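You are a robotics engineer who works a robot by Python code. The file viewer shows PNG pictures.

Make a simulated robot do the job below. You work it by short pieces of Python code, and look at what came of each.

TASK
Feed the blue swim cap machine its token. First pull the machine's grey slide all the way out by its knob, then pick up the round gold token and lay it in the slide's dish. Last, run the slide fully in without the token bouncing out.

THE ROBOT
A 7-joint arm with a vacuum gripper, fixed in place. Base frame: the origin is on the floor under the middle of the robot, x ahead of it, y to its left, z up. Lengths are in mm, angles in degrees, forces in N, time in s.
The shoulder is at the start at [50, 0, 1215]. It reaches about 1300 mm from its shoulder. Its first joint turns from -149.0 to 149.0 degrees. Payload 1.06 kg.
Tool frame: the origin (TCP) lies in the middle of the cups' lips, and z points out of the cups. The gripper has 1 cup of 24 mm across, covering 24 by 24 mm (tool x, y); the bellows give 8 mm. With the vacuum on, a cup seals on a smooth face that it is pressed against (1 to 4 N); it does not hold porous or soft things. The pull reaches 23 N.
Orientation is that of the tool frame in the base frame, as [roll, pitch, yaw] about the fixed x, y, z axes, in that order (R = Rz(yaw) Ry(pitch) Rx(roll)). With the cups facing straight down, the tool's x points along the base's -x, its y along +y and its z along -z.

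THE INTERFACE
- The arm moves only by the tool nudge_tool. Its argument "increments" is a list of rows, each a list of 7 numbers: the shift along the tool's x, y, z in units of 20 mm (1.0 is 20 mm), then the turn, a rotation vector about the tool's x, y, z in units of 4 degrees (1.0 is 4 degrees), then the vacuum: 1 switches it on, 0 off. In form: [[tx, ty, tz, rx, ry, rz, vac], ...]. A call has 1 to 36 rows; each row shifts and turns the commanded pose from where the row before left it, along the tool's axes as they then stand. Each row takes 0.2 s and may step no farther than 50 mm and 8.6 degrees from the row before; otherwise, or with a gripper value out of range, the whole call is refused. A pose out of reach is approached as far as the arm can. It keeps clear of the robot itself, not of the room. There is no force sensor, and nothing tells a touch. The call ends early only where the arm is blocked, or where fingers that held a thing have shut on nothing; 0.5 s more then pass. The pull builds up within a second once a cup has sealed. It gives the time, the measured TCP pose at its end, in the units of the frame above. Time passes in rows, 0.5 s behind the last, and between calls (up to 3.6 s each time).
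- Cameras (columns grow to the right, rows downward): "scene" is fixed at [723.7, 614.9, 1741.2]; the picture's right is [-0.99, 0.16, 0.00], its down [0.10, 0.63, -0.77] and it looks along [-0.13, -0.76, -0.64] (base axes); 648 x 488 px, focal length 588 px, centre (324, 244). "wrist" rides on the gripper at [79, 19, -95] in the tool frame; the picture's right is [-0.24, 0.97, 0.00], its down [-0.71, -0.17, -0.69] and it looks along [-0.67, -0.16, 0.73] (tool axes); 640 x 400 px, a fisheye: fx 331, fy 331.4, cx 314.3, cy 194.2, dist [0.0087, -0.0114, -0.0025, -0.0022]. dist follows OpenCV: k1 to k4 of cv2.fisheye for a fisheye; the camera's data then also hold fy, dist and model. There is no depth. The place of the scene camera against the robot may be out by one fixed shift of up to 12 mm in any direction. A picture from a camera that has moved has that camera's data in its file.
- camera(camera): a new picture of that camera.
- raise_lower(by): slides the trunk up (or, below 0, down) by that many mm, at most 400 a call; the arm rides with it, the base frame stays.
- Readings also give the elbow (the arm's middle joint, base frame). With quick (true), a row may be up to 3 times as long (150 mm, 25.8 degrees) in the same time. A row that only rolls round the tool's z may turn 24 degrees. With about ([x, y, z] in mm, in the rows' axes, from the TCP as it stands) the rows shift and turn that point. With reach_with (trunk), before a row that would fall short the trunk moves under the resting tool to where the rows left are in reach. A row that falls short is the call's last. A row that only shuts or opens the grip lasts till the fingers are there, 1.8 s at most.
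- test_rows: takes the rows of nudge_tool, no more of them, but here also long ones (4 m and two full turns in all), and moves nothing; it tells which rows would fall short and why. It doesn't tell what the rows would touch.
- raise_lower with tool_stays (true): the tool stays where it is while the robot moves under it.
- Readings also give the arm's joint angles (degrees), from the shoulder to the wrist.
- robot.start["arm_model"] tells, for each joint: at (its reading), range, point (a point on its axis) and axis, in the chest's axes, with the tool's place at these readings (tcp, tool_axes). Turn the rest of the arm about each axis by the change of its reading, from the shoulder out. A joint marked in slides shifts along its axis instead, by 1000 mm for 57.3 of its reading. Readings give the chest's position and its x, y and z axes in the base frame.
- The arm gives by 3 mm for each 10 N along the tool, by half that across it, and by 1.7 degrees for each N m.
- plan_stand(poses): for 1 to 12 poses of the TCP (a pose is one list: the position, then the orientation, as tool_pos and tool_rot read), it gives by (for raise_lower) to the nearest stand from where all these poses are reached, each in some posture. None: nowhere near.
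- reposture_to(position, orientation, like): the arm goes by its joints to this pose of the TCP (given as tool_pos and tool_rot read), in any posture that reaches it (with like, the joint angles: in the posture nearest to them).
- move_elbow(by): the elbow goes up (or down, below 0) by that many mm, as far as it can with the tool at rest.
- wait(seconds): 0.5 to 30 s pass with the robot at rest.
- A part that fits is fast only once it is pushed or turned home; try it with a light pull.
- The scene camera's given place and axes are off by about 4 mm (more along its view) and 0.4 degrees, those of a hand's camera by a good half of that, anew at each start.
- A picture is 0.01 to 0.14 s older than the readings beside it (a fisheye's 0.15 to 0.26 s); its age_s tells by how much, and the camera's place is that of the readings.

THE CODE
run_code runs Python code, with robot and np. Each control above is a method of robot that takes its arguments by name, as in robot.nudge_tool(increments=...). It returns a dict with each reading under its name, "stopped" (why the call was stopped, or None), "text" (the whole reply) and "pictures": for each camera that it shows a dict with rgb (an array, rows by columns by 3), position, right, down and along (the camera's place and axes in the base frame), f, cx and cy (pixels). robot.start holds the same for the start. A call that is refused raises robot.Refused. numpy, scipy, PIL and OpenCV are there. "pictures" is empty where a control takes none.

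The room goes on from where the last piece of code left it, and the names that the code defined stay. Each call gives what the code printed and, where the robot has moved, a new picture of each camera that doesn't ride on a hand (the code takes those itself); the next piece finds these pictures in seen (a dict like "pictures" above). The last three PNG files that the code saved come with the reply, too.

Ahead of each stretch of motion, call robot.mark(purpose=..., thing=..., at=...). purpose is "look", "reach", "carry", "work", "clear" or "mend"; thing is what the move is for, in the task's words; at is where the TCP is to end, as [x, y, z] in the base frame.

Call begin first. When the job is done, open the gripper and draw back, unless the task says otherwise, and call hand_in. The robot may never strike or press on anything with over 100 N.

Request:
begin()

```text
The code runs in /workdir/runs/start0.
t: 0.0
tool_pos: [546.4, -177.0, 1211.3]
tool_rot: [-180.0, -0.1, 179.9]
joint angles: [19.7, 109.9, 2.3, 2.3, 0.0, -109.9, -19.6]
elbow: [457.6, -144.2, 1370.3]
trunk travel left (down, up): [-710.0, 0.0]
chest position: [0.5, 0.0, 1215.8]
chest axes: [[1.0, 0.0, 0.0], [0.0, 1.0, 0.0], [0.0, 0.0, 1.0]]
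at 0 s; pictures: scene
```

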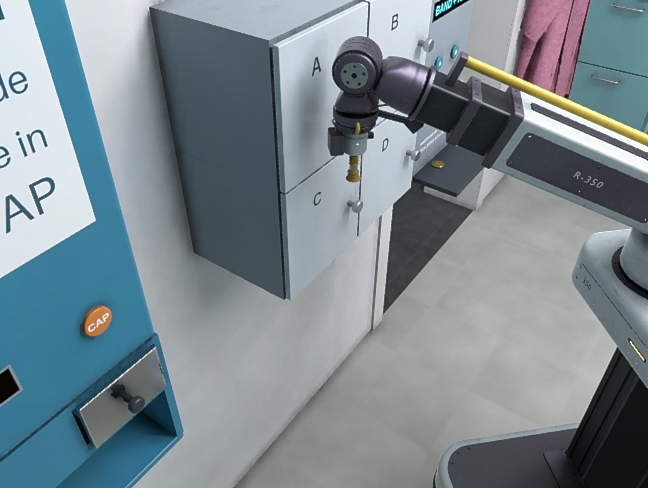

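```python
from PIL import Image
import cv2, pprint
s=robot.start
for k,v in s.items():
    if k!='pictures': pprint.pprint((k,v))
for k,p in s['pictures'].items():
    print(k,{a:b for a,b in p.items() if a!='rgb'})
r=robot.camera(camera='wrist')
w0=r['pictures']['wrist']
print({a:b for a,b in w0.items() if a!='rgb'})
Image.fromarray(w0['rgb']).resize((1280,800),Image.LANCZOS).save('w0.png')
s0=s['pictures']['scene']
Image.fromarray(s0['rgb']).resize((1296,976),Image.LANCZOS).save('s0.png')
```

```text
('stopped', None)
('text',
 't: 0.0\n'
 'tool_pos: [546.4, -177.0, 1211.3]\n'
 'tool_rot: [-180.0, -0.1, 179.9]\n'
 'joint angles: [19.7, 109.9, 2.3, 2.3, 0.0, -109.9, -19.6]\n'
 'elbow: [457.6, -144.2, 1370.3]\n'
 'trunk travel left (down, up): [-710.0, 0.0]\n'
 'chest position: [0.5, 0.0, 1215.8]\n'
 'chest axes: [[1.0, 0.0, 0.0], [0.0, 1.0, 0.0], [0.0, 0.0, 1.0]]')
('t', 0.0)
('tool_pos', [546.4, -177.0, 1211.3])
('tool_rot', [-180.0, -0.1, 179.9])
('joint angles', [19.7, 109.9, 2.3, 2.3, 0.0, -109.9, -19.6])
('elbow', [457.6, -144.2, 1370.3])
('trunk travel left (down, up)', [-710.0, 0.0])
('chest position', [0.5, 0.0, 1215.8])
('chest axes', [[1.0, 0.0, 0.0], [0.0, 1.0, 0.0], [0.0, 0.0, 1.0]])
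('arm_model',
 {'at': [19.65, 109.88, 2.3, 2.3, 0.0, -109.88, -19.65],
  'axis': [[0.0, 0.0, -1.0],
           [-0.3363, -0.9418, 0.0],
           [0.8856, -0.3163, 0.3401],
           [0.8856, -0.3163, 0.3401],
           [0.8856, -0.3163, 0.3401],
           [-0.3363, -0.9418, 0.0],
           [0.0, 0.0, -1.0]],
  'point': [[50.0, 0.0, -129.9],
            [50.0, 0.0, 0.1],
            [404.3, -126.6, 136.1],
            [457.6, -145.6, 156.6],
            [457.6, -145.6, 156.6],
            [546.2, -177.2, 190.6],
            [546.2, -177.2, 125.6]],
  'range': [[-147.0, 147.0],
            [38.0, 138.0],
            [0.0, 18.0],
            [0.0, 18.0],
            [-164.0, 164.0],
            [-115.0, 115.0],
            [-172.0, 172.0]],
  'slides': [False, False, True, True, False, False, False],
  'tcp': [546.2, -177.2, -2.4],
  'tool_axes': [[-1.0, 0.0, 0.0], [0.0, 1.0, 0.0], [0.0, 0.0, -1.0]]})
scene {'position': array([ 723.7,  614.9, 1741.2]), 'right': array([-0.9866,  0.1632,  0.    ]), 'down': array([ 0.1037,  0.6268, -0.7722]), 'along': array([-0.126 , -0.7619, -0.6354]), 'f': 587.6, 'cx': 324.0, 'cy': 244.0, 'age_s': 0.131}
wrist {'position': array([ 469. , -157.5, 1307.9]), 'right': array([2.349e-01, 9.720e-01, 5.000e-04]), 'down': array([ 0.7089, -0.1717,  0.6841]), 'along': array([ 0.665 , -0.1605, -0.7294]), 'f': 331.0, 'cx': 314.3, 'cy': 194.2, 'fy': 331.4, 'dist': array([ 0.0087, -0.0114, -0.0025, -0.0022]), 'model': 'fisheye', 'age_s': 0.175}
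{'position': array([ 469. , -157.5, 1307.9]), 'right': array([2.349e-01, 9.720e-01, 5.000e-04]), 'down': array([ 0.7089, -0.1717,  0.6841]), 'along': array([ 0.665 , -0.1605, -0.7294]), 'f': 331.0, 'cx': 314.3, 'cy': 194.2, 'fy': 331.4, 'dist': array([ 0.0087, -0.0114, -0.0025, -0.0022]), 'model': 'fisheye', 'age_s': 0.175}
at 0 s; pictures: w0.png, s0.png
```

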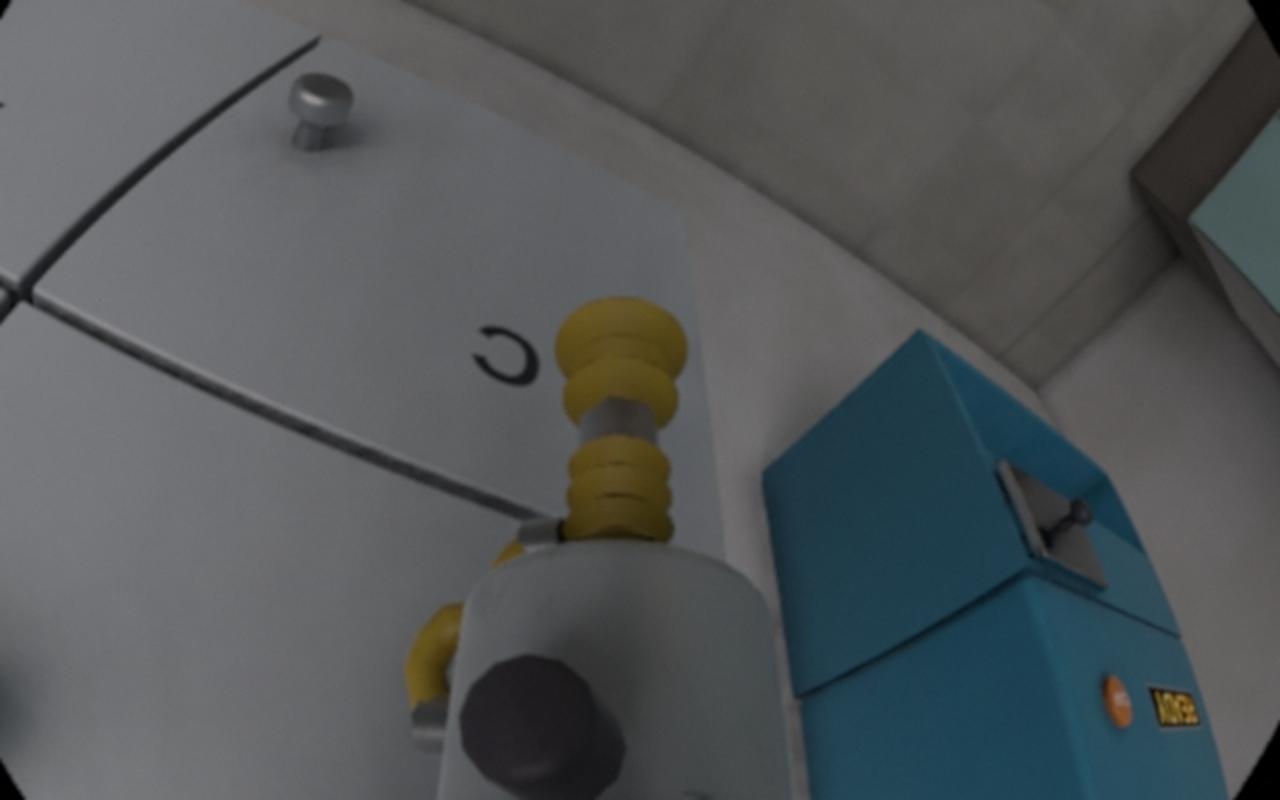

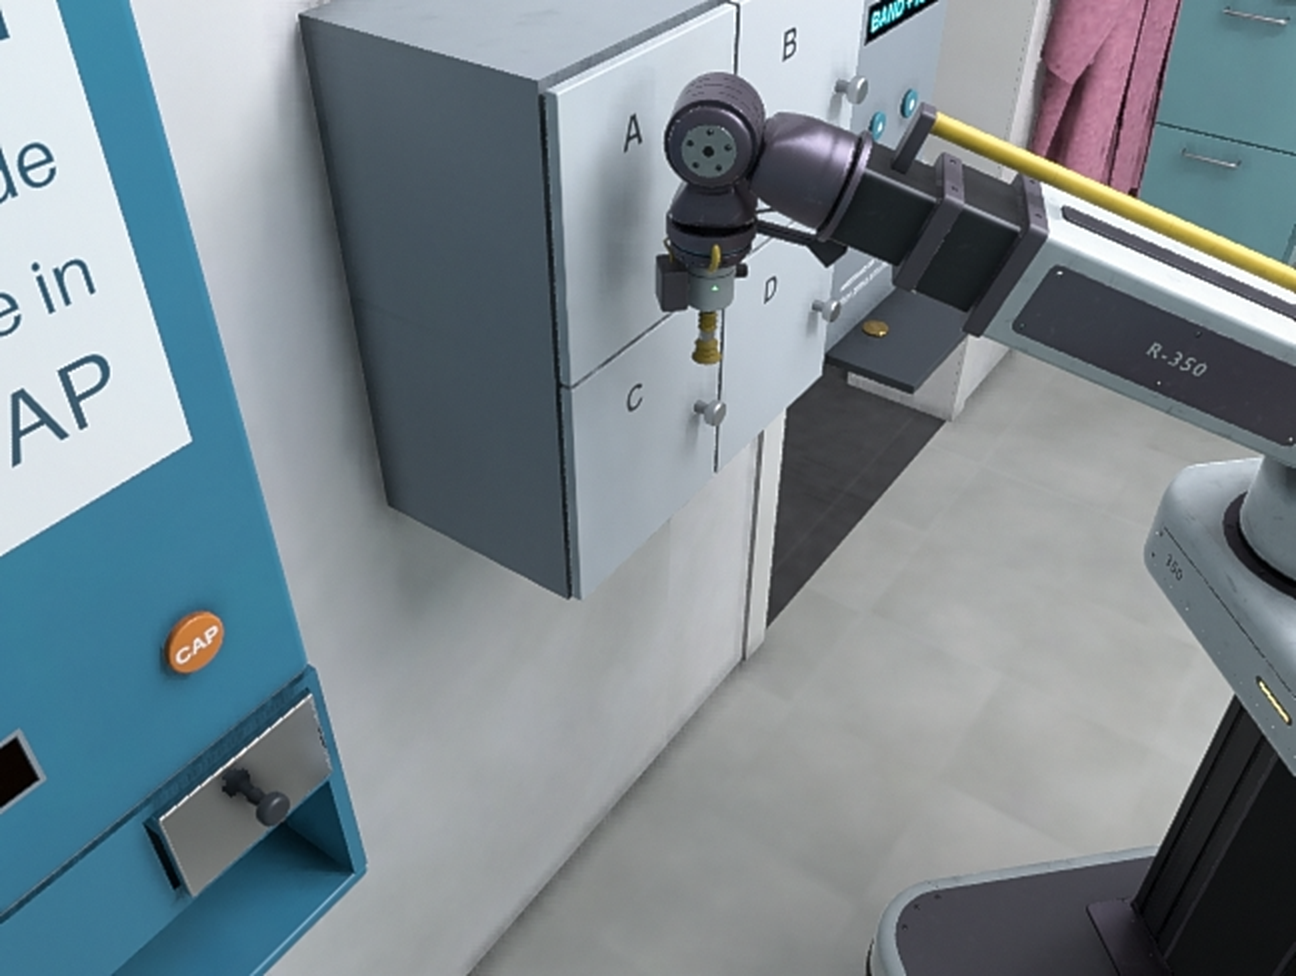

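```python
from scipy.spatial.transform import Rotation as Rot
def ray(p,u,v):
    if p.get('model')=='fisheye':
        K=np.array([[p['f'],0,p['cx']],[0,p['fy'],p['cy']],[0,0,1.]])
        xd=(u-p['cx'])/p['f']; yd=(v-p['cy'])/p['fy']
        td=np.hypot(xd,yd); t=td; k=p['dist']
        for _ in range(20):
            t=td/(1+k[0]*t**2+k[1]*t**4+k[2]*t**6+k[3]*t**8)
        d=np.array([xd/td*np.sin(t),yd/td*np.sin(t),np.cos(t)])
    else:
        d=np.array([(u-p['cx'])/p['f'],(v-p['cy'])/p['f'],1.])
    d=d[0]*np.array(p['right'])+d[1]*np.array(p['down'])+d[2]*np.array(p['along'])
    return np.array(p['position'],float),d/np.linalg.norm(d)
def proj(p,X):
    d=np.array(X,float)-p['position']
    x,y,z=d@p['right'],d@p['down'],d@p['along']
    if p.get('model')=='fisheye':
        r=np.hypot(x,y); t=np.arctan2(r,z); k=p['dist']
        td=t*(1+k[0]*t**2+k[1]*t**4+k[2]*t**6+k[3]*t**8)
        return np.array([p['cx']+p['f']*td*x/r,p['cy']+p['fy']*td*y/r])
    return np.array([p['cx']+p['f']*x/z,p['cy']+p['f']*y/z])
def tri(*rays):
    A=np.zeros((3,3));b=np.zeros(3)
    for o,d in rays:
        M=np.eye(3)-np.outer(d,d);A+=M;b+=M@o
    X=np.linalg.solve(A,b)
    return X,[round(float(np.linalg.norm(np.cross(X-o,d))),1) for o,d in rays]
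def hit(r,p0,n):
    o,d=r; n=np.array(n,float)
    return o+d*((np.array(p0)-o)@n)/(d@n)
def crop(p,x0,y0,x1,y1,sc,name,gain=1.0,grid=10):
    im=p['rgb'][y0:y1,x0:x1].astype(float)*gain
    im=np.clip(im,0,255).astype(np.uint8)
    im=cv2.resize(im,None,fx=sc,fy=sc,interpolation=cv2.INTER_CUBIC)
    for x in range((x0+grid-1)//grid*grid,x1,grid):
        X=int((x-x0+.5)*sc); cv2.line(im,(X,0),(X,8),(255,255,0),1); cv2.putText(im,str(x),(X-12,20),0,0.38,(255,255,0),1)
    for y in range((y0+grid-1)//grid*grid,y1,grid):
        Y=int((y-y0+.5)*sc); cv2.line(im,(0,Y),(8,Y),(255,255,0),1); cv2.putText(im,str(y),(10,Y+4),0,0.38,(255,255,0),1)
    Image.fromarray(im).save(name)
np.set_printoptions(precision=2,suppress=True)
crop(s0,60,290,200,460,6,'a.png')
crop(w0,480,210,620,380,6,'b.png',1.8)
crop(s0,390,120,500,210,9,'c.png')
```

```text
at 0 s; pictures: a.png, b.png, c.png
```

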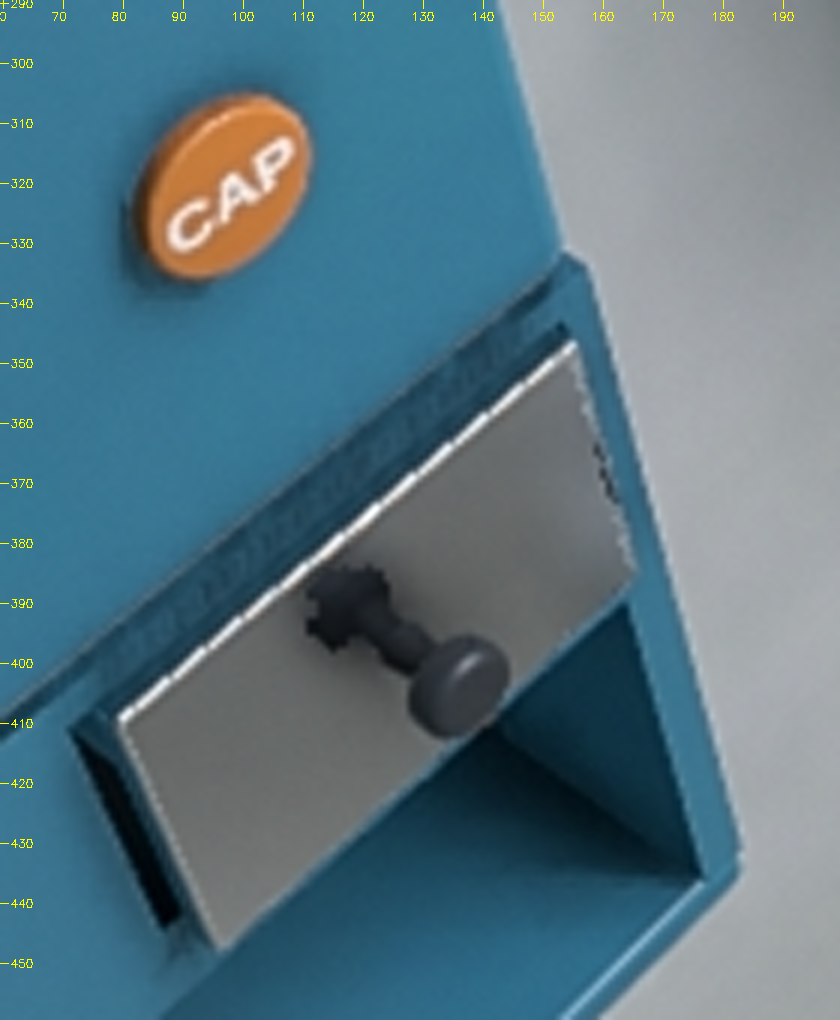

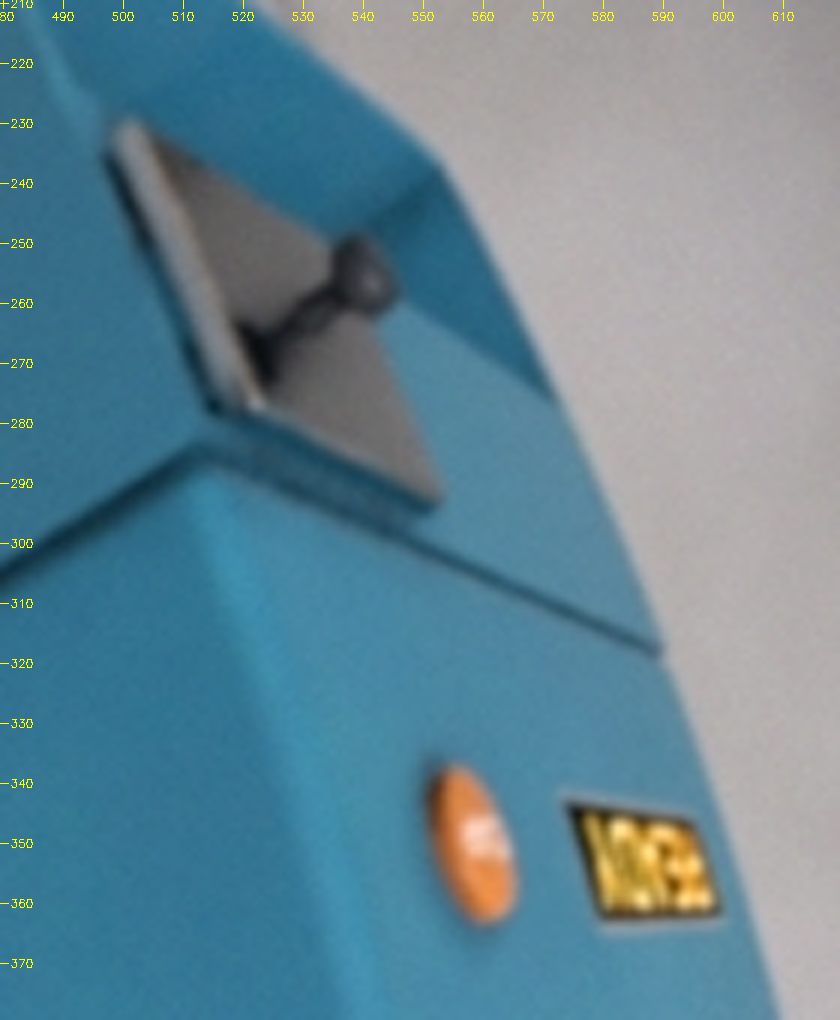

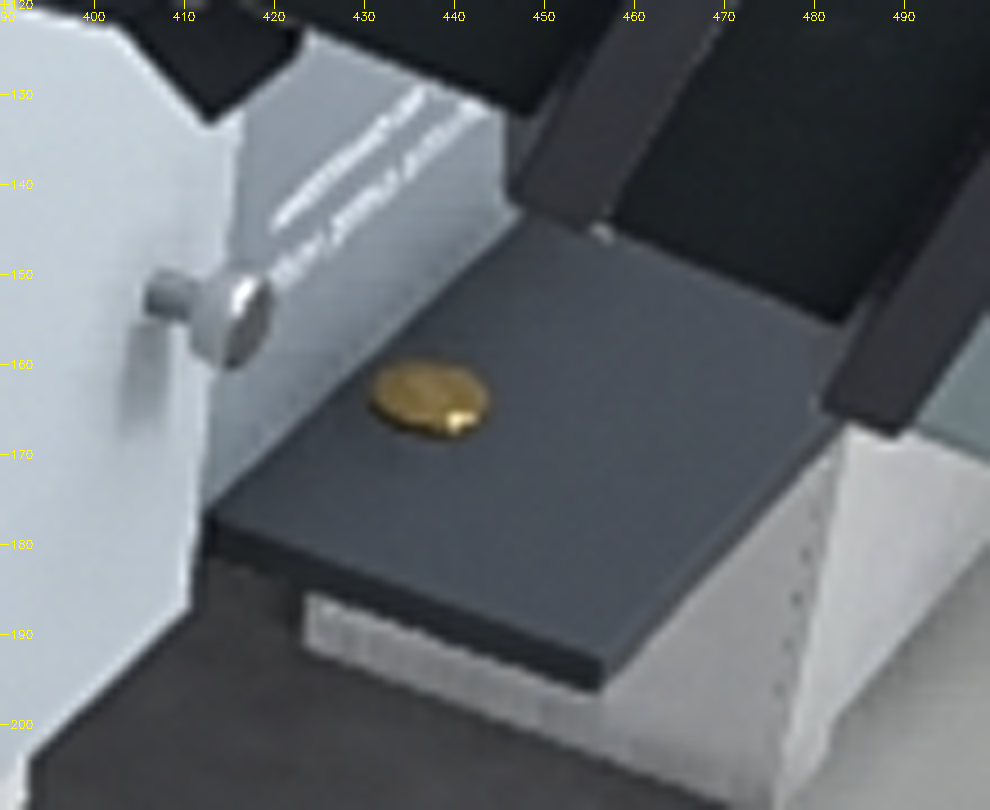

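```python
pts={'pl_tr':((155.5,347),(523,277)),'pl_br':((165.5,385),(503,230)),'pl_tl':((80,410),(553,293)),'knob':((137,404.5),(541.5,254.5)),'cap':((98,321),(559.5,350)),
'mach_bot':((183,433),(460,165)),'Cknob':((358,206),(161,44)),'Ccorner':((290,299),(342,107)),'C':((317,199),(253,178))}
P={}
for k,(a,b) in pts.items():
    X,e=tri(ray(s0,*a),ray(w0,*b));P[k]=X;print(k,X,e)
print(proj(s0,s['tool_pos']),proj(w0,s['tool_pos']))
# directions of horizontal edges
def hdir(p,a,b,z):
    A=hit(ray(p,*a),[0,0,z],[0,0,1]);B=hit(ray(p,*b),[0,0,z],[0,0,1]);d=B-A
    return A,B,np.degrees(np.arctan2(d[1],d[0])),np.linalg.norm(d)
print('plate top',hdir(s0,(155.5,347),(80,410),P['pl_tr'][2]))
print('plate bot',hdir(s0,(165.5,385),(96.5,448),P['pl_br'][2]))
print('wall floor',hdir(s0,(372,330),(235,487),0))
print('locker bot',hdir(s0,(411,187),(290,299),P['Ccorner'][2]))
print('locker side',hdir(s0,(285,298),(194,252),P['Ccorner'][2]))
for z in (900,950,1000,1050):
  print('tray',z,hdir(s0,(413,177),(456.5,193),z),hit(ray(s0,437.5,163.5),[0,0,z],[0,0,1]))
```

```text
pl_tr [ 868.34   39.08 1107.11] [0.8, 0.8]
pl_br [ 868.83   39.39 1021.27] [0.5, 0.5]
pl_tl [ 958.28  127.05 1105.75] [2.0, 2.0]
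knob [ 897.43   99.6  1063.35] [0.6, 0.6]
cap [ 916.49   79.95 1212.61] [1.7, 1.7]
mach_bot [866.95  18.83 862.35] [0.0, 0.0]
Cknob [ 505.94 -286.4  1074.16] [2.2, 2.2]
Ccorner [ 657.59 -169.75  961.  ] [1.2, 1.2]
C [ 596.59 -230.24 1141.46] [0.2, 0.2]
[351.89 179.55] [312.13 173.38]
plate top (array([ 867.75,   39.99, 1107.11]), array([ 956.21,  130.1 , 1107.11]), np.float64(45.52955486875055), np.float64(126.27478418228056))
plate bot (array([ 868.45,   39.87, 1021.27]), array([ 956.36,  130.84, 1021.27]), np.float64(45.980486934156666), np.float64(126.5089348621922))
wall floor (array([ 278.37, -913.22,   -0.  ]), array([ 844.65, -346.96,   -0.  ]), np.float64(44.99940098215221), np.float64(800.8321861670635))
locker bot (array([ 330.97, -496.66,  961.  ]), array([ 658.43, -170.81,  961.  ]), np.float64(44.859259022692086), np.float64(461.9581145986629))
locker side (array([ 667.38, -174.98,  961.  ]), array([ 836.86, -338.7 ,  961.  ]), np.float64(-44.01022269292181), np.float64(235.64689850177888))
tray 900 (array([ 282.23, -627.88,  900.  ]), array([ 194.64, -538.76,  900.  ]), np.float64(134.50367793187095), np.float64(124.95139926888548)) [ 198.31 -681.58  900.  ]
tray 950 (array([ 308.47, -554.01,  950.  ]), array([ 226.09, -470.19,  950.  ]), np.float64(134.50367793187093), np.float64(117.52442594096806)) [ 229.54 -604.51  950.  ]
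tray 1000 (array([ 334.71, -480.14, 1000.  ]), array([ 257.53, -401.62, 1000.  ]), np.float64(134.5036779318709), np.float64(110.09745261305049)) [ 260.77 -527.45 1000.  ]
tray 1050 (array([ 360.95, -406.27, 1050.  ]), array([ 288.98, -333.05, 1050.  ]), np.float64(134.50367793187093), np.float64(102.67047928513283)) [ 292.   -450.39 1050.  ]
at 0 s; pictures: none, as the robot has not moved
```

```python
from scipy.spatial.transform import Slerp
from scipy.interpolate import CubicSpline, PchipInterpolator
c=np.sqrt(.5)
U=np.array([c,c,0]);N=np.array([c,-c,0]);Z=np.array([0,0,1.])
def W(u,n,z): return u*U+n*N+z*Z
def unz(X): X=np.array(X,float);return np.array([X@U,X@N,X[2]])
for k,v in P.items(): print(k,unz(v))
print('Bknob',unz(hit(ray(s0,429,45),W(0,560,0),N)),'Dknob',unz(hit(ray(s0,417,155),W(0,560,0),N)))
def Rm(rpy): return Rot.from_euler('xyz',rpy,degrees=True).as_matrix()
def rpy(R): return Rot.from_matrix(R).as_euler('xyz',degrees=True)
def Rtilt(a):  # a=0 down, 90 into wall; tool x along -U
    a=np.radians(a); z=-Z*np.cos(a)+N*np.sin(a); x=-U
    return np.column_stack([x,np.cross(z,x),z])
cmd={'p':np.array(s['tool_pos'],float),'R':Rm(s['tool_rot'])}
def rows_from(poses,vac,p0=None,R0=None):
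    p=cmd['p'] if p0 is None else p0; R=cmd['R'] if R0 is None else R0
    rows=[]
    for i,(q,Q) in enumerate(poses):
        t=R.T@(q-p)/20; w=np.degrees(Rot.from_matrix(R.T@Q).as_rotvec())/4
        rows.append([*map(float,t),*map(float,w),int(vac[i]) if hasattr(vac,'__len__') else int(vac)]); p,R=q,Q
    return rows
def prof(n,a=0.3):
    t=np.linspace(0,1,2001); v=np.minimum(1,np.minimum(t,1-t)/a); v=np.sin(v*np.pi/2)
    S=np.cumsum(v);S=(S-S[0])/(S[-1]-S[0]); return np.interp(np.arange(1,n+1)/n,t,S)
def line(p1,R1,n,p0=None,R0=None,a=0.3):
    p0=cmd['p'] if p0 is None else p0; R0=cmd['R'] if R0 is None else R0
    sl=Slerp([0,1],Rot.from_matrix([R0,R1]))
    return [(p0+(p1-p0)*x,sl(min(1,x)).as_matrix()) for x in prof(n,a)]
def stats(rows):
    a=np.array(rows); print('rows',len(a),'max step',np.linalg.norm(a[:,:3],axis=1).max()*20,'max turn',np.linalg.norm(a[:,3:6],axis=1).max()*4)
def go(poses,vac):
    rows=rows_from(poses,vac); r=robot.nudge_tool(increments=rows)
    cmd['p'],cmd['R']=poses[-1]
    print(r['text']); print('stopped',r['stopped'],'unz',unz(r['tool_pos']),'cmd',unz(cmd['p']),'rot err',np.degrees(Rot.from_matrix(cmd['R'].T@Rm(r['tool_rot'])).as_rotvec()))
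    return r
ps=line(W(705,514,1063.5),Rtilt(90),17)
rows=rows_from(ps,0);stats(rows)
print(robot.test_rows(increments=rows)['text'])
crop(s0,310,25,440,195,6,'a.png',1.3)
```

```text
pl_tr [ 641.64  586.38 1107.11]
pl_br [ 642.21  586.5  1021.27]
pl_tl [ 767.44  587.77 1105.75]
knob [ 705.01  564.15 1063.35]
cap [ 704.59  591.52 1212.61]
mach_bot [626.34 599.71 862.35]
Cknob [ 155.24  560.27 1074.16]
Ccorner [344.96 585.02 961.  ]
C [ 259.05  584.66 1141.46]
Bknob [ -73.06  560.   1320.82] Dknob [ -76.29  560.   1076.89]
rows 17 max step 35.18750432717879 max turn 7.409074930470588
every row is in reach
at 0 s; pictures: scene, a.png
```

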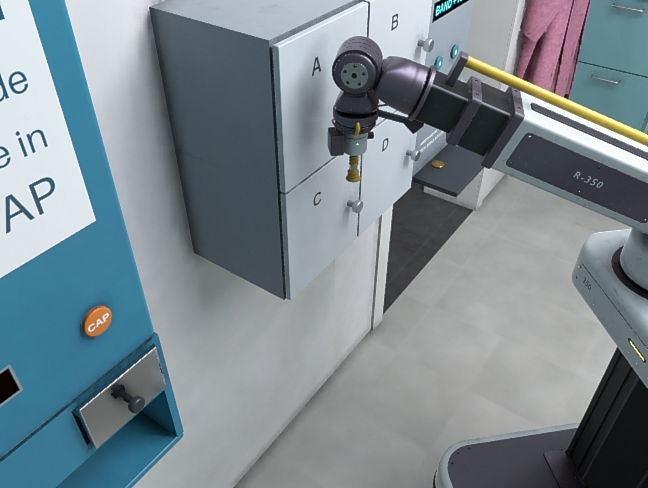

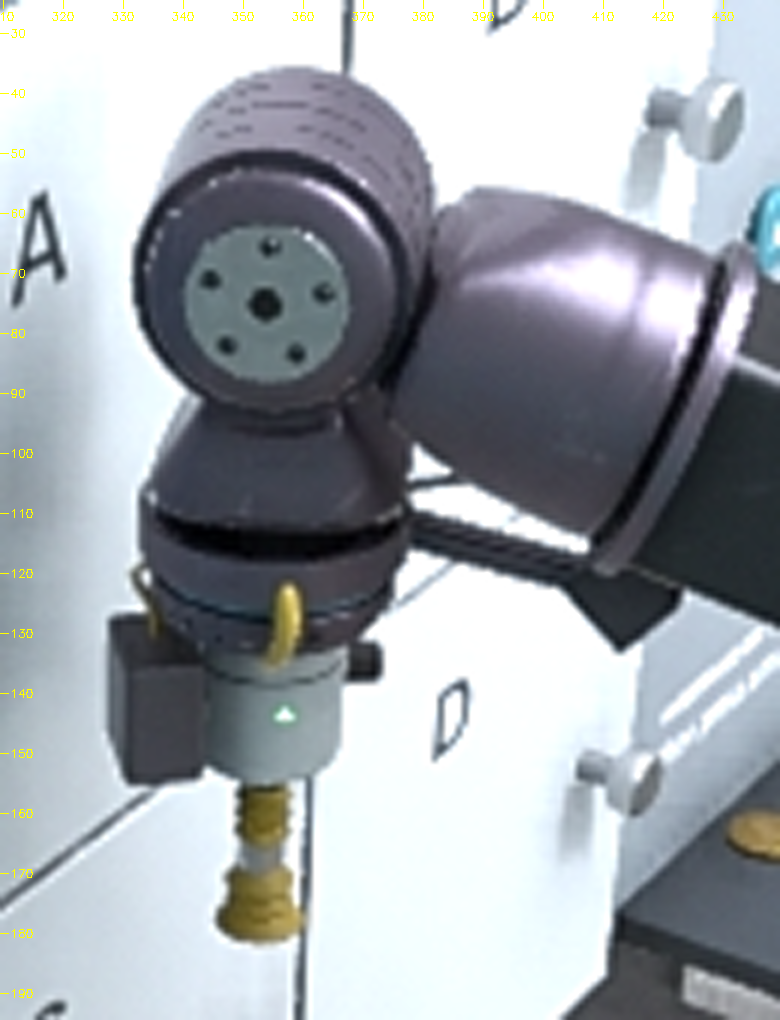

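```python
robot.mark(purpose='reach',thing="grey slide's knob",at=W(705,566,1063.5).tolist())
r=go(ps,0)
w1=robot.camera(camera='wrist')['pictures']['wrist']
s1=robot.camera(camera='scene')['pictures']['scene']
Image.fromarray(w1['rgb']).resize((1280,800),Image.LANCZOS).save('w.png')
print(proj(w1,P['knob']))
```

```text
t: 4.0
tool_pos: [861.9, 136.2, 1064.8]
tool_rot: [-89.8, 0.2, -134.7]
joint angles: [-22.0, 78.3, 7.5, 7.5, -95.1, -67.3, 12.9]
elbow: [636.1, 234.9, 1086.2]
joints allow a turn about the tool's z of: [160.0, -180.0]
trunk travel left (down, up): [-710.0, 0.0]
chest position: [0.6, 0.1, 1215.8]
chest axes: [[1.0, 0.0, -0.0001], [0.0, 1.0, -0.0001], [0.0001, 0.0001, 1.0]]
stopped None unz [ 705.76  513.15 1064.8 ] cmd [ 705.   514.  1063.5] rot err [ 0.2 -0.3  0.2]
[316.37 106.66]
at 4 s; pictures: scene, w.png
```

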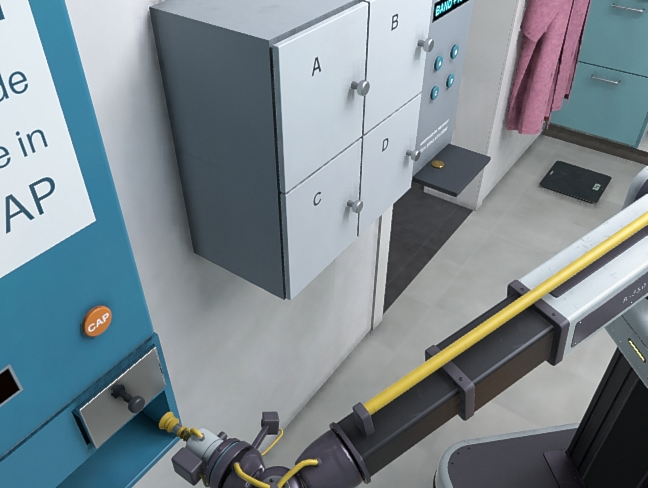

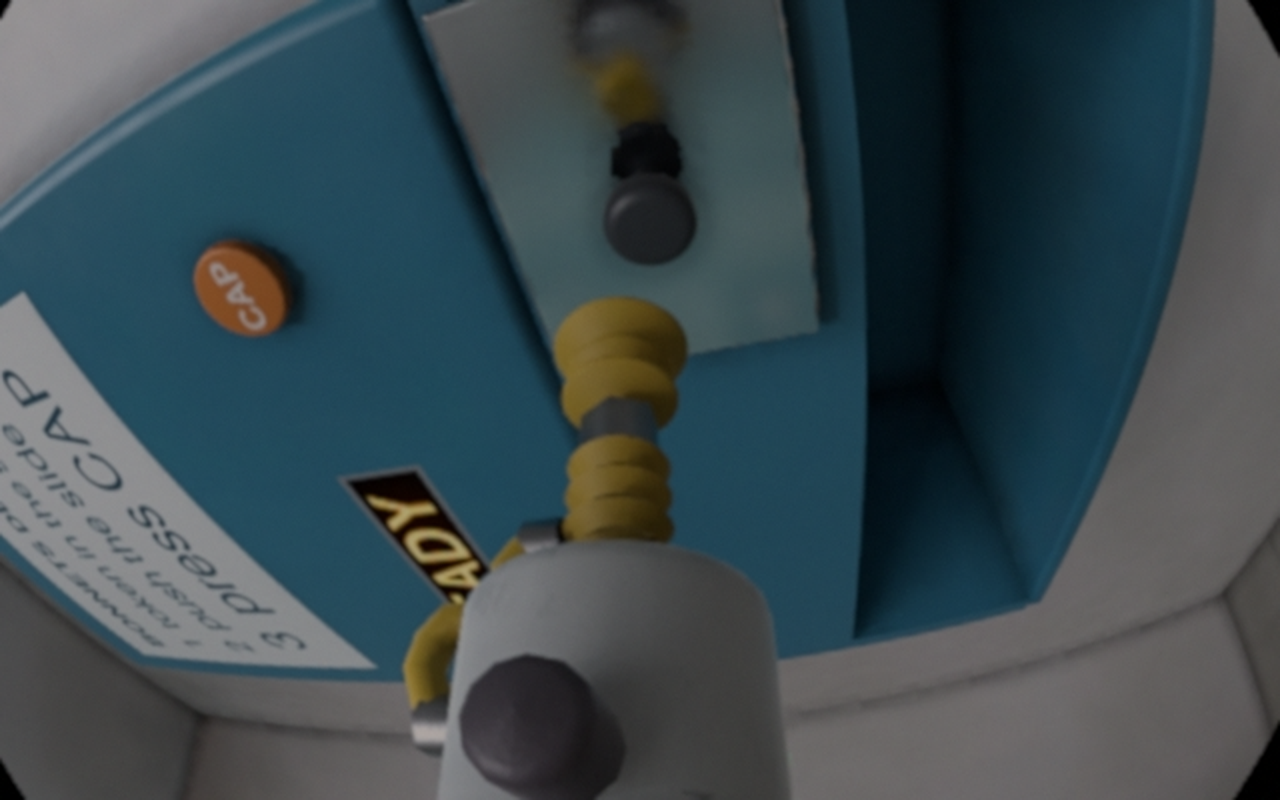

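```python
crop(w1,260,50,370,220,6,'a.png',2.2)
crop(s1,100,370,200,450,10,'b.png',1.4)
print({a:b for a,b in w1.items() if a!='rgb'})
print(proj(s1,r['tool_pos']),proj(w1,r['tool_pos']))
crop(s1,390,0,510,210,5,'c.png',1.2)
```

```text
{'position': array([ 739.2,  148.8, 1045.2]), 'right': array([ 0.17,  0.17, -0.97]), 'down': array([0.01, 0.99, 0.17]), 'along': array([ 0.99, -0.04,  0.17]), 'f': 331.0, 'cx': 314.3, 'cy': 194.2, 'fy': 331.4, 'dist': array([ 0.01, -0.01, -0.  , -0.  ]), 'model': 'fisheye', 'age_s': 0.174}
[161.83 422.9 ] [313.44 173.99]
at 4 s; pictures: a.png, b.png, c.png
```

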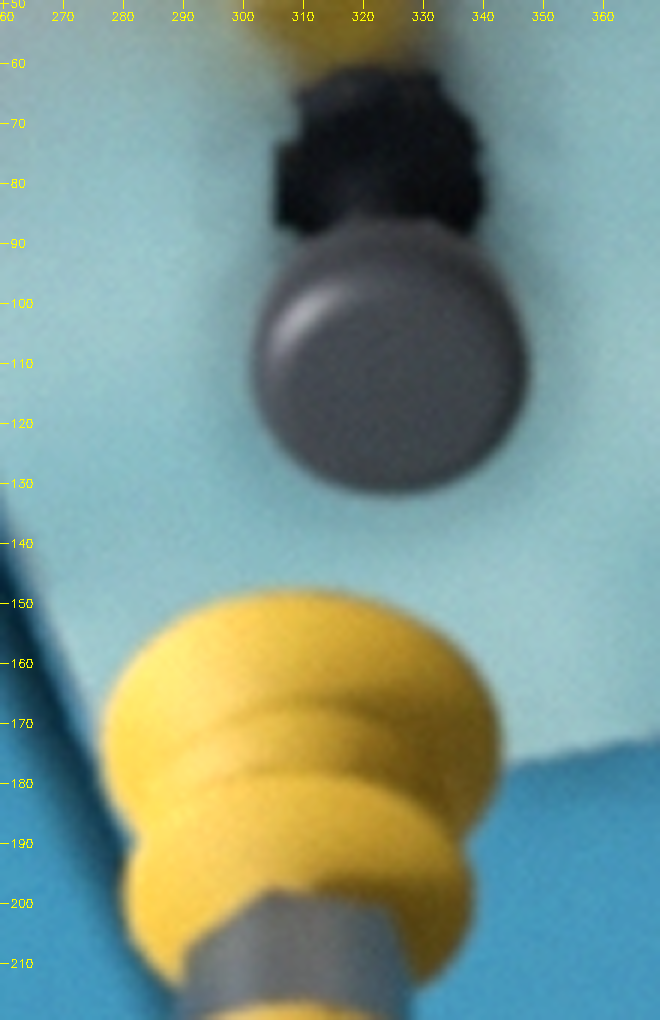

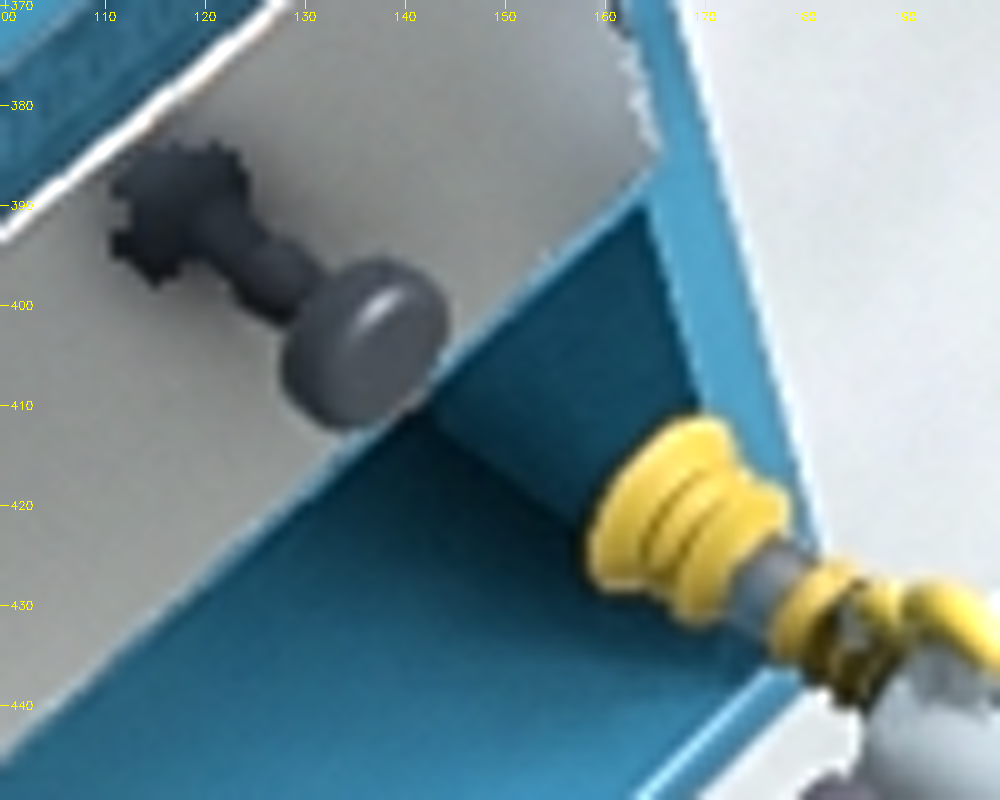

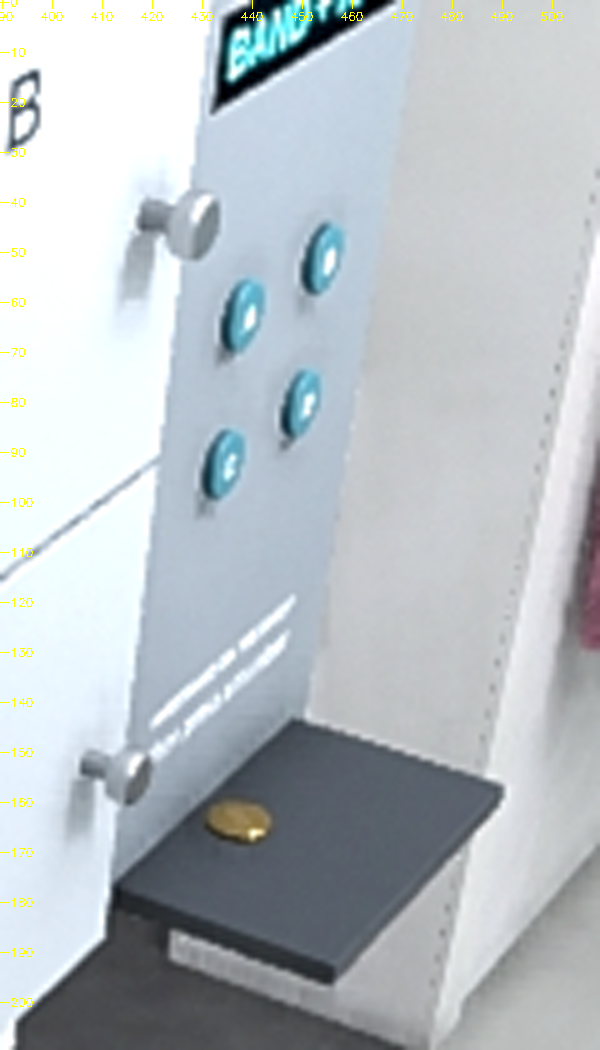

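```python
from scipy.optimize import least_squares
r1=r
pics={'s':s0,'w0':w0,'w1':w1}
obs={'pl_tr':{'s':(155.5,347),'w0':(523,277),'w1':(211.3,8.3)},
'pl_br':{'s':(165.5,385),'w0':(503,230)},
'pl_tl':{'s':(80,410),'w0':(553,293)},
'pl_bl':{'s':(96.5,448),'w1':(409.3,164.8)},
'knob':{'s':(137.3,405),'w0':(541.5,254.5),'w1':(325,113.8)},
'cap':{'s':(98,321),'w0':(559.5,350),'w1':(118.8,144.8)},
'mach_bot':{'s':(183,433),'w0':(460,165)},
'Cknob':{'s':(358,206),'w0':(161,44)},
'C':{'s':(317,199),'w0':(253,178)},
'rd_t':{'s':(10,365.5),'w0':(578.5,364.5),'w1':(169.3,238.8)},
'rd_b':{'s':(22.5,389),'w0':(572.5,341.5),'w1':(209.3,232.8)},
'sign':{'s':(95.5,220),'w1':(11.8,145.8)},
'cross':{'s':(361.5,137),'w0':(10,146)}}
tcpobs=[(np.array(s['tool_pos']),Rm(s['tool_rot']),(352.7,177)),(np.array(r1['tool_pos']),Rm(r1['tool_rot']),(165.7,419.8))]
wt=[('w0',s),('w1',r1)]
def adj(p,e):
    q=dict(p);B=np.column_stack([p['right'],p['down'],p['along']])
    q['position']=np.array(p['position'])+B@e[:3]
    B=B@Rot.from_rotvec(np.radians(e[3:])).as_matrix()
    q['right'],q['down'],q['along']=B.T
    return q
def bundle(extra=None,verbose=True):
    names=list(obs); ws=[k for k in pics if k[0]=='w']
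    X0=np.array([tri(*[ray(pics[c_],*uv) for c_,uv in obs[k].items()])[0] for k in names])
    def unpack(x):
        es,ew,lip=x[:6],x[6:12],x[12]
        en=x[13:13+6*len(ws)].reshape(-1,6)
        C={'s':adj(pics['s'],es)}
        for k,e in zip(ws,en): C[k]=adj(pics[k],ew+e)
        return es,ew,lip,en,C,dict(zip(names,x[13+6*len(ws):].reshape(-1,3)))
    def f(x):
        es,ew,lip,en,C,X=unpack(x)
        res=[es/np.array([6,6,8,.3,.3,.3]),ew/np.array([1.5,1.5,2.5,.2,.2,.2]),[(lip-1)/1.5],(en/np.array([.5,.5,.5,.12,.12,.12])).ravel()]
        for k in names:
            for c_,uv in obs[k].items(): res.append((proj(C[c_],X[k])-uv)/0.8)
        for p,R,uv in tcpobs: res.append((proj(C['s'],p-lip*R[:,2])-uv)/0.7)
        for k,rr in wt[:2]: res.append((proj(adj(pics[k],ew),np.array(rr['tool_pos'])-lip*Rm(rr['tool_rot'])[:,2])-(309.7,173.5))/1.2)
        if extra: res.append(extra(X))
        return np.concatenate(res)
    sol=least_squares(f,np.concatenate([np.zeros(13+6*len(ws)),X0.ravel()]),loss='soft_l1')
    es,ew,lip,en,C,X=unpack(sol.x)
    if verbose:
        print('es',es,'ew',ew,'lip',lip,'cost',sol.cost)
        for k in names: print(k,unz(X[k]),{c_:np.round(proj(C[c_],X[k])-uv,1).tolist() for c_,uv in obs[k].items()})
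        for p,R,uv in tcpobs: print(proj(C['s'],p-lip*R[:,2])-uv)
    return es,ew,C,X
es,ew,C,X=bundle()
print('plate centre',unz(np.mean([X[k] for k in X if k.startswith('pl_')],axis=0)))
print('knob dia',46.5/331*np.linalg.norm(X['knob']-C['w1']['position']))
```

```text
es [-5.53  1.05 -9.16 -0.1   0.23  0.02] ew [ 1.19  0.52  1.21  0.03 -0.04 -0.23] lip 0.8983234381454859 cost 8.000176678203575
pl_tr [ 646.7   587.65 1103.67] {'s': [0.0, 0.2], 'w0': [-0.2, 0.0], 'w1': [-0.1, 0.0]}
pl_br [ 647.03  587.67 1017.22] {'s': [0.2, 0.2], 'w0': [-0.1, 0.2]}
pl_tl [ 773.63  588.75 1102.31] {'s': [-0.2, -0.2], 'w0': [0.1, -0.3]}
pl_bl [ 774.02  588.27 1015.06] {'s': [-0.0, -0.3], 'w1': [0.1, 0.1]}
knob [ 710.9   564.59 1059.63] {'s': [0.0, 0.2], 'w0': [0.2, 0.3], 'w1': [0.0, -0.1]}
cap [ 710.1   592.93 1210.14] {'s': [0.1, -0.2], 'w0': [-0.3, -0.2], 'w1': [-0.0, 0.2]}
mach_bot [630.81 601.13 856.48] {'s': [0.2, 0.2], 'w0': [-0.1, 0.3]}
Cknob [ 155.72  560.08 1071.85] {'s': [1.1, 0.4], 'w0': [-0.1, 0.3]}
C [ 260.85  585.67 1140.25] {'s': [-0.3, -0.4], 'w0': [0.1, -0.2]}
rd_t [ 818.54  597.66 1230.87] {'s': [-0.2, -0.4], 'w0': [1.1, -0.6], 'w1': [0.1, -0.2]}
rd_b [ 818.59  598.1  1187.08] {'s': [-0.1, 0.3], 'w0': [-0.1, -0.1], 'w1': [-0.3, -0.1]}
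sign [ 671.79  597.98 1340.1 ] {'s': [-0.3, 0.3], 'w1': [-0.4, -0.2]}
cross [ 113.83  587.87 1198.14] {'s': [-0.1, -0.7], 'w0': [0.1, -0.1]}
[-0.08  1.03]
[ 0.24 -0.3 ]
plate centre [ 710.34  588.08 1059.56]
knob dia 23.678431481621928
at 4 s; pictures: none, as the robot has not moved
```

```python
robot.mark(purpose='reach',thing="grey slide's knob",at=W(710.5,568,1059.5).tolist())
r2=go(line(W(710.2,555,1058.7),Rtilt(90),4),0)
w2=robot.camera(camera='wrist')['pictures']['wrist']
s2=robot.camera(camera='scene')['pictures']['scene']
crop(w2,260,70,370,220,6,'a.png',2.2)
crop(s2,100,370,200,450,10,'b.png',1.4)
Image.fromarray(w2['rgb']).resize((1280,800),Image.LANCZOS).save('w.png')
print(proj(adj(w2,ew),X['knob']))
```

```text
t: 5.1
tool_pos: [893.6, 112.0, 1060.5]
tool_rot: [-89.9, 0.2, -134.8]
joint angles: [-19.2, 78.3, 8.2, 8.2, -95.8, -64.6, 13.2]
elbow: [664.9, 214.4, 1080.0]
joints allow a turn about the tool's z of: [160.0, -180.0]
trunk travel left (down, up): [-710.0, 0.0]
chest position: [0.6, 0.0, 1215.8]
chest axes: [[1.0, 0.0, -0.0001], [0.0, 1.0, 0.0], [0.0001, 0.0, 1.0]]
stopped None unz [ 711.07  552.67 1060.5 ] cmd [ 710.2  555.  1058.7] rot err [ 0.1 -0.2  0.2]
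[313.2  157.65]
at 5 s; pictures: scene, a.png, b.png, w.png
```

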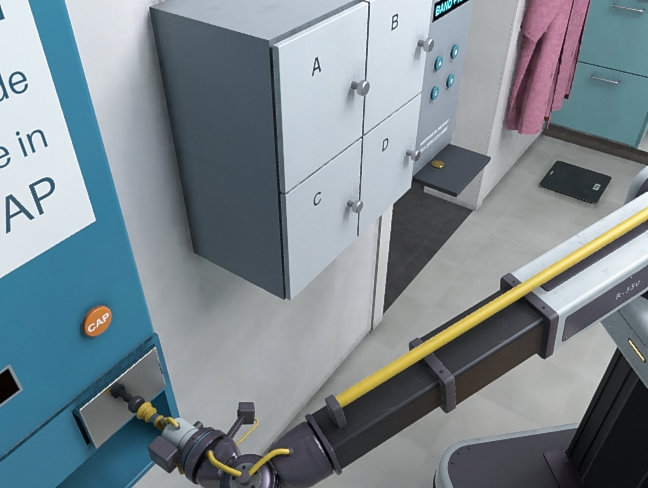

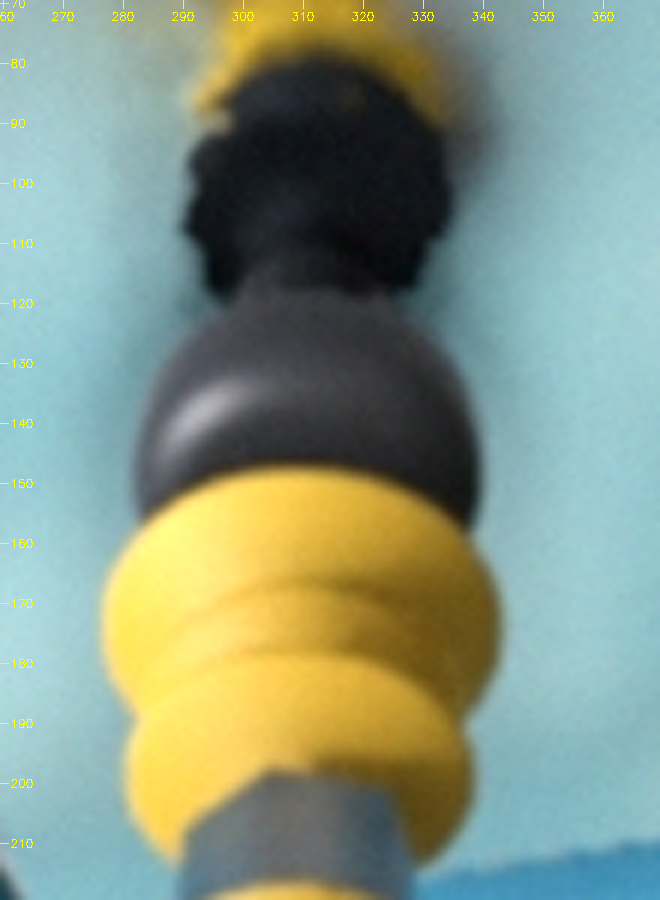

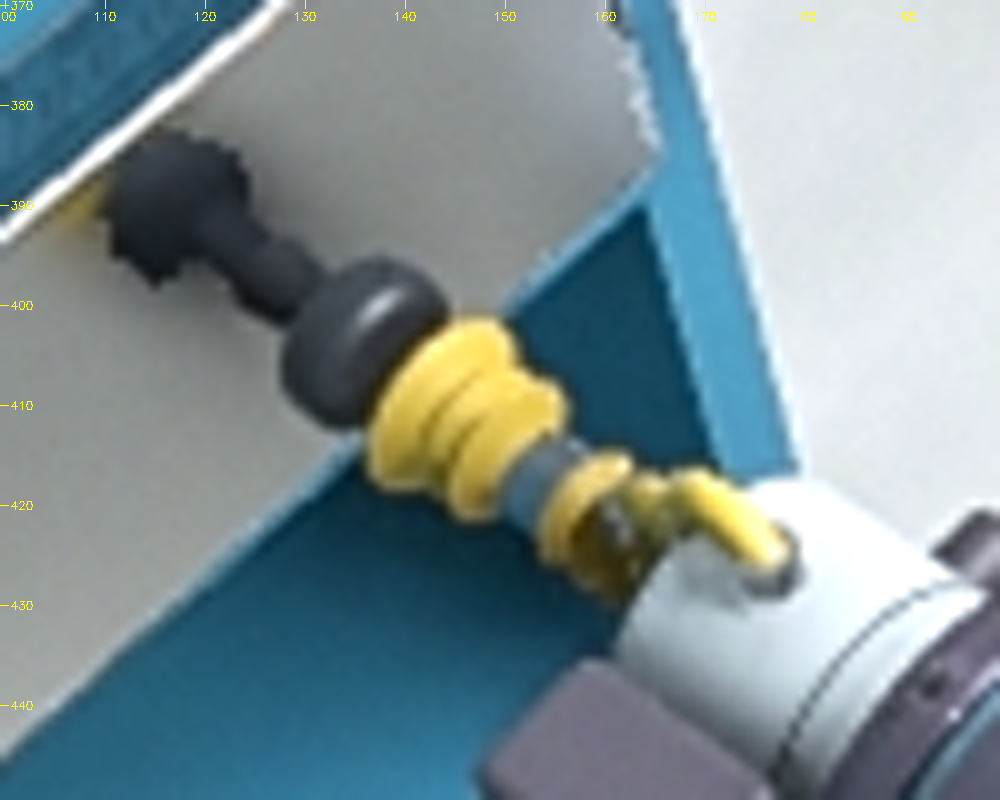

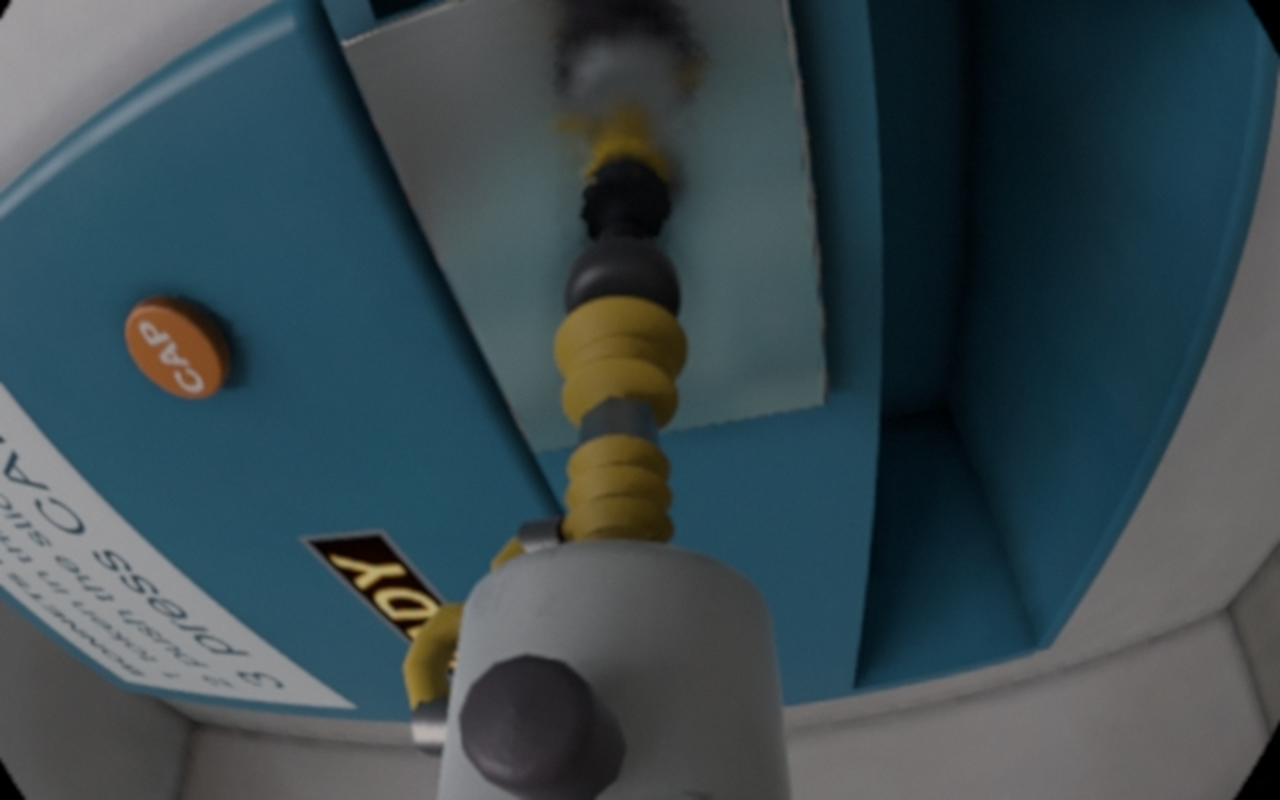

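```python
print(proj(C['s'],np.array(r2['tool_pos'])-N))
ps=line(cmd['p']+W(-0.3,15.5,-0.4),Rtilt(90),4); ps+= [ps[-1]]*2
r3=go(ps,1)
def look(box=(100,370,240,488),sc=7):
    w=robot.camera(camera='wrist')['pictures']['wrist']
    s_=robot.camera(camera='scene')['pictures']['scene']
    crop(s_,*box,sc,'b.png',1.3)
    crop(w,0,0,640,400,2,'w.png',1.6,grid=40)
    return w,s_
w3,s3=look()
```

```text
[143.49 409.53]
t: 6.5
tool_pos: [901.2, 103.6, 1060.5]
tool_rot: [-89.8, 0.3, -134.9]
joint angles: [-18.4, 78.4, 8.3, 8.3, -95.8, -63.9, 13.2]
elbow: [672.2, 208.0, 1079.4]
joints allow a turn about the tool's z of: [160.0, -180.0]
trunk travel left (down, up): [-710.0, 0.0]
chest position: [-0.2, 1.3, 1215.5]
chest axes: [[1.0, 0.0008, 0.0004], [-0.0008, 1.0, -0.001], [-0.0004, 0.001, 1.0]]
stopped None unz [ 710.5   563.99 1060.5 ] cmd [ 709.9  570.5 1058.3] rot err [ 0.2 -0.1  0.3]
at 7 s; pictures: scene, b.png, w.png
```

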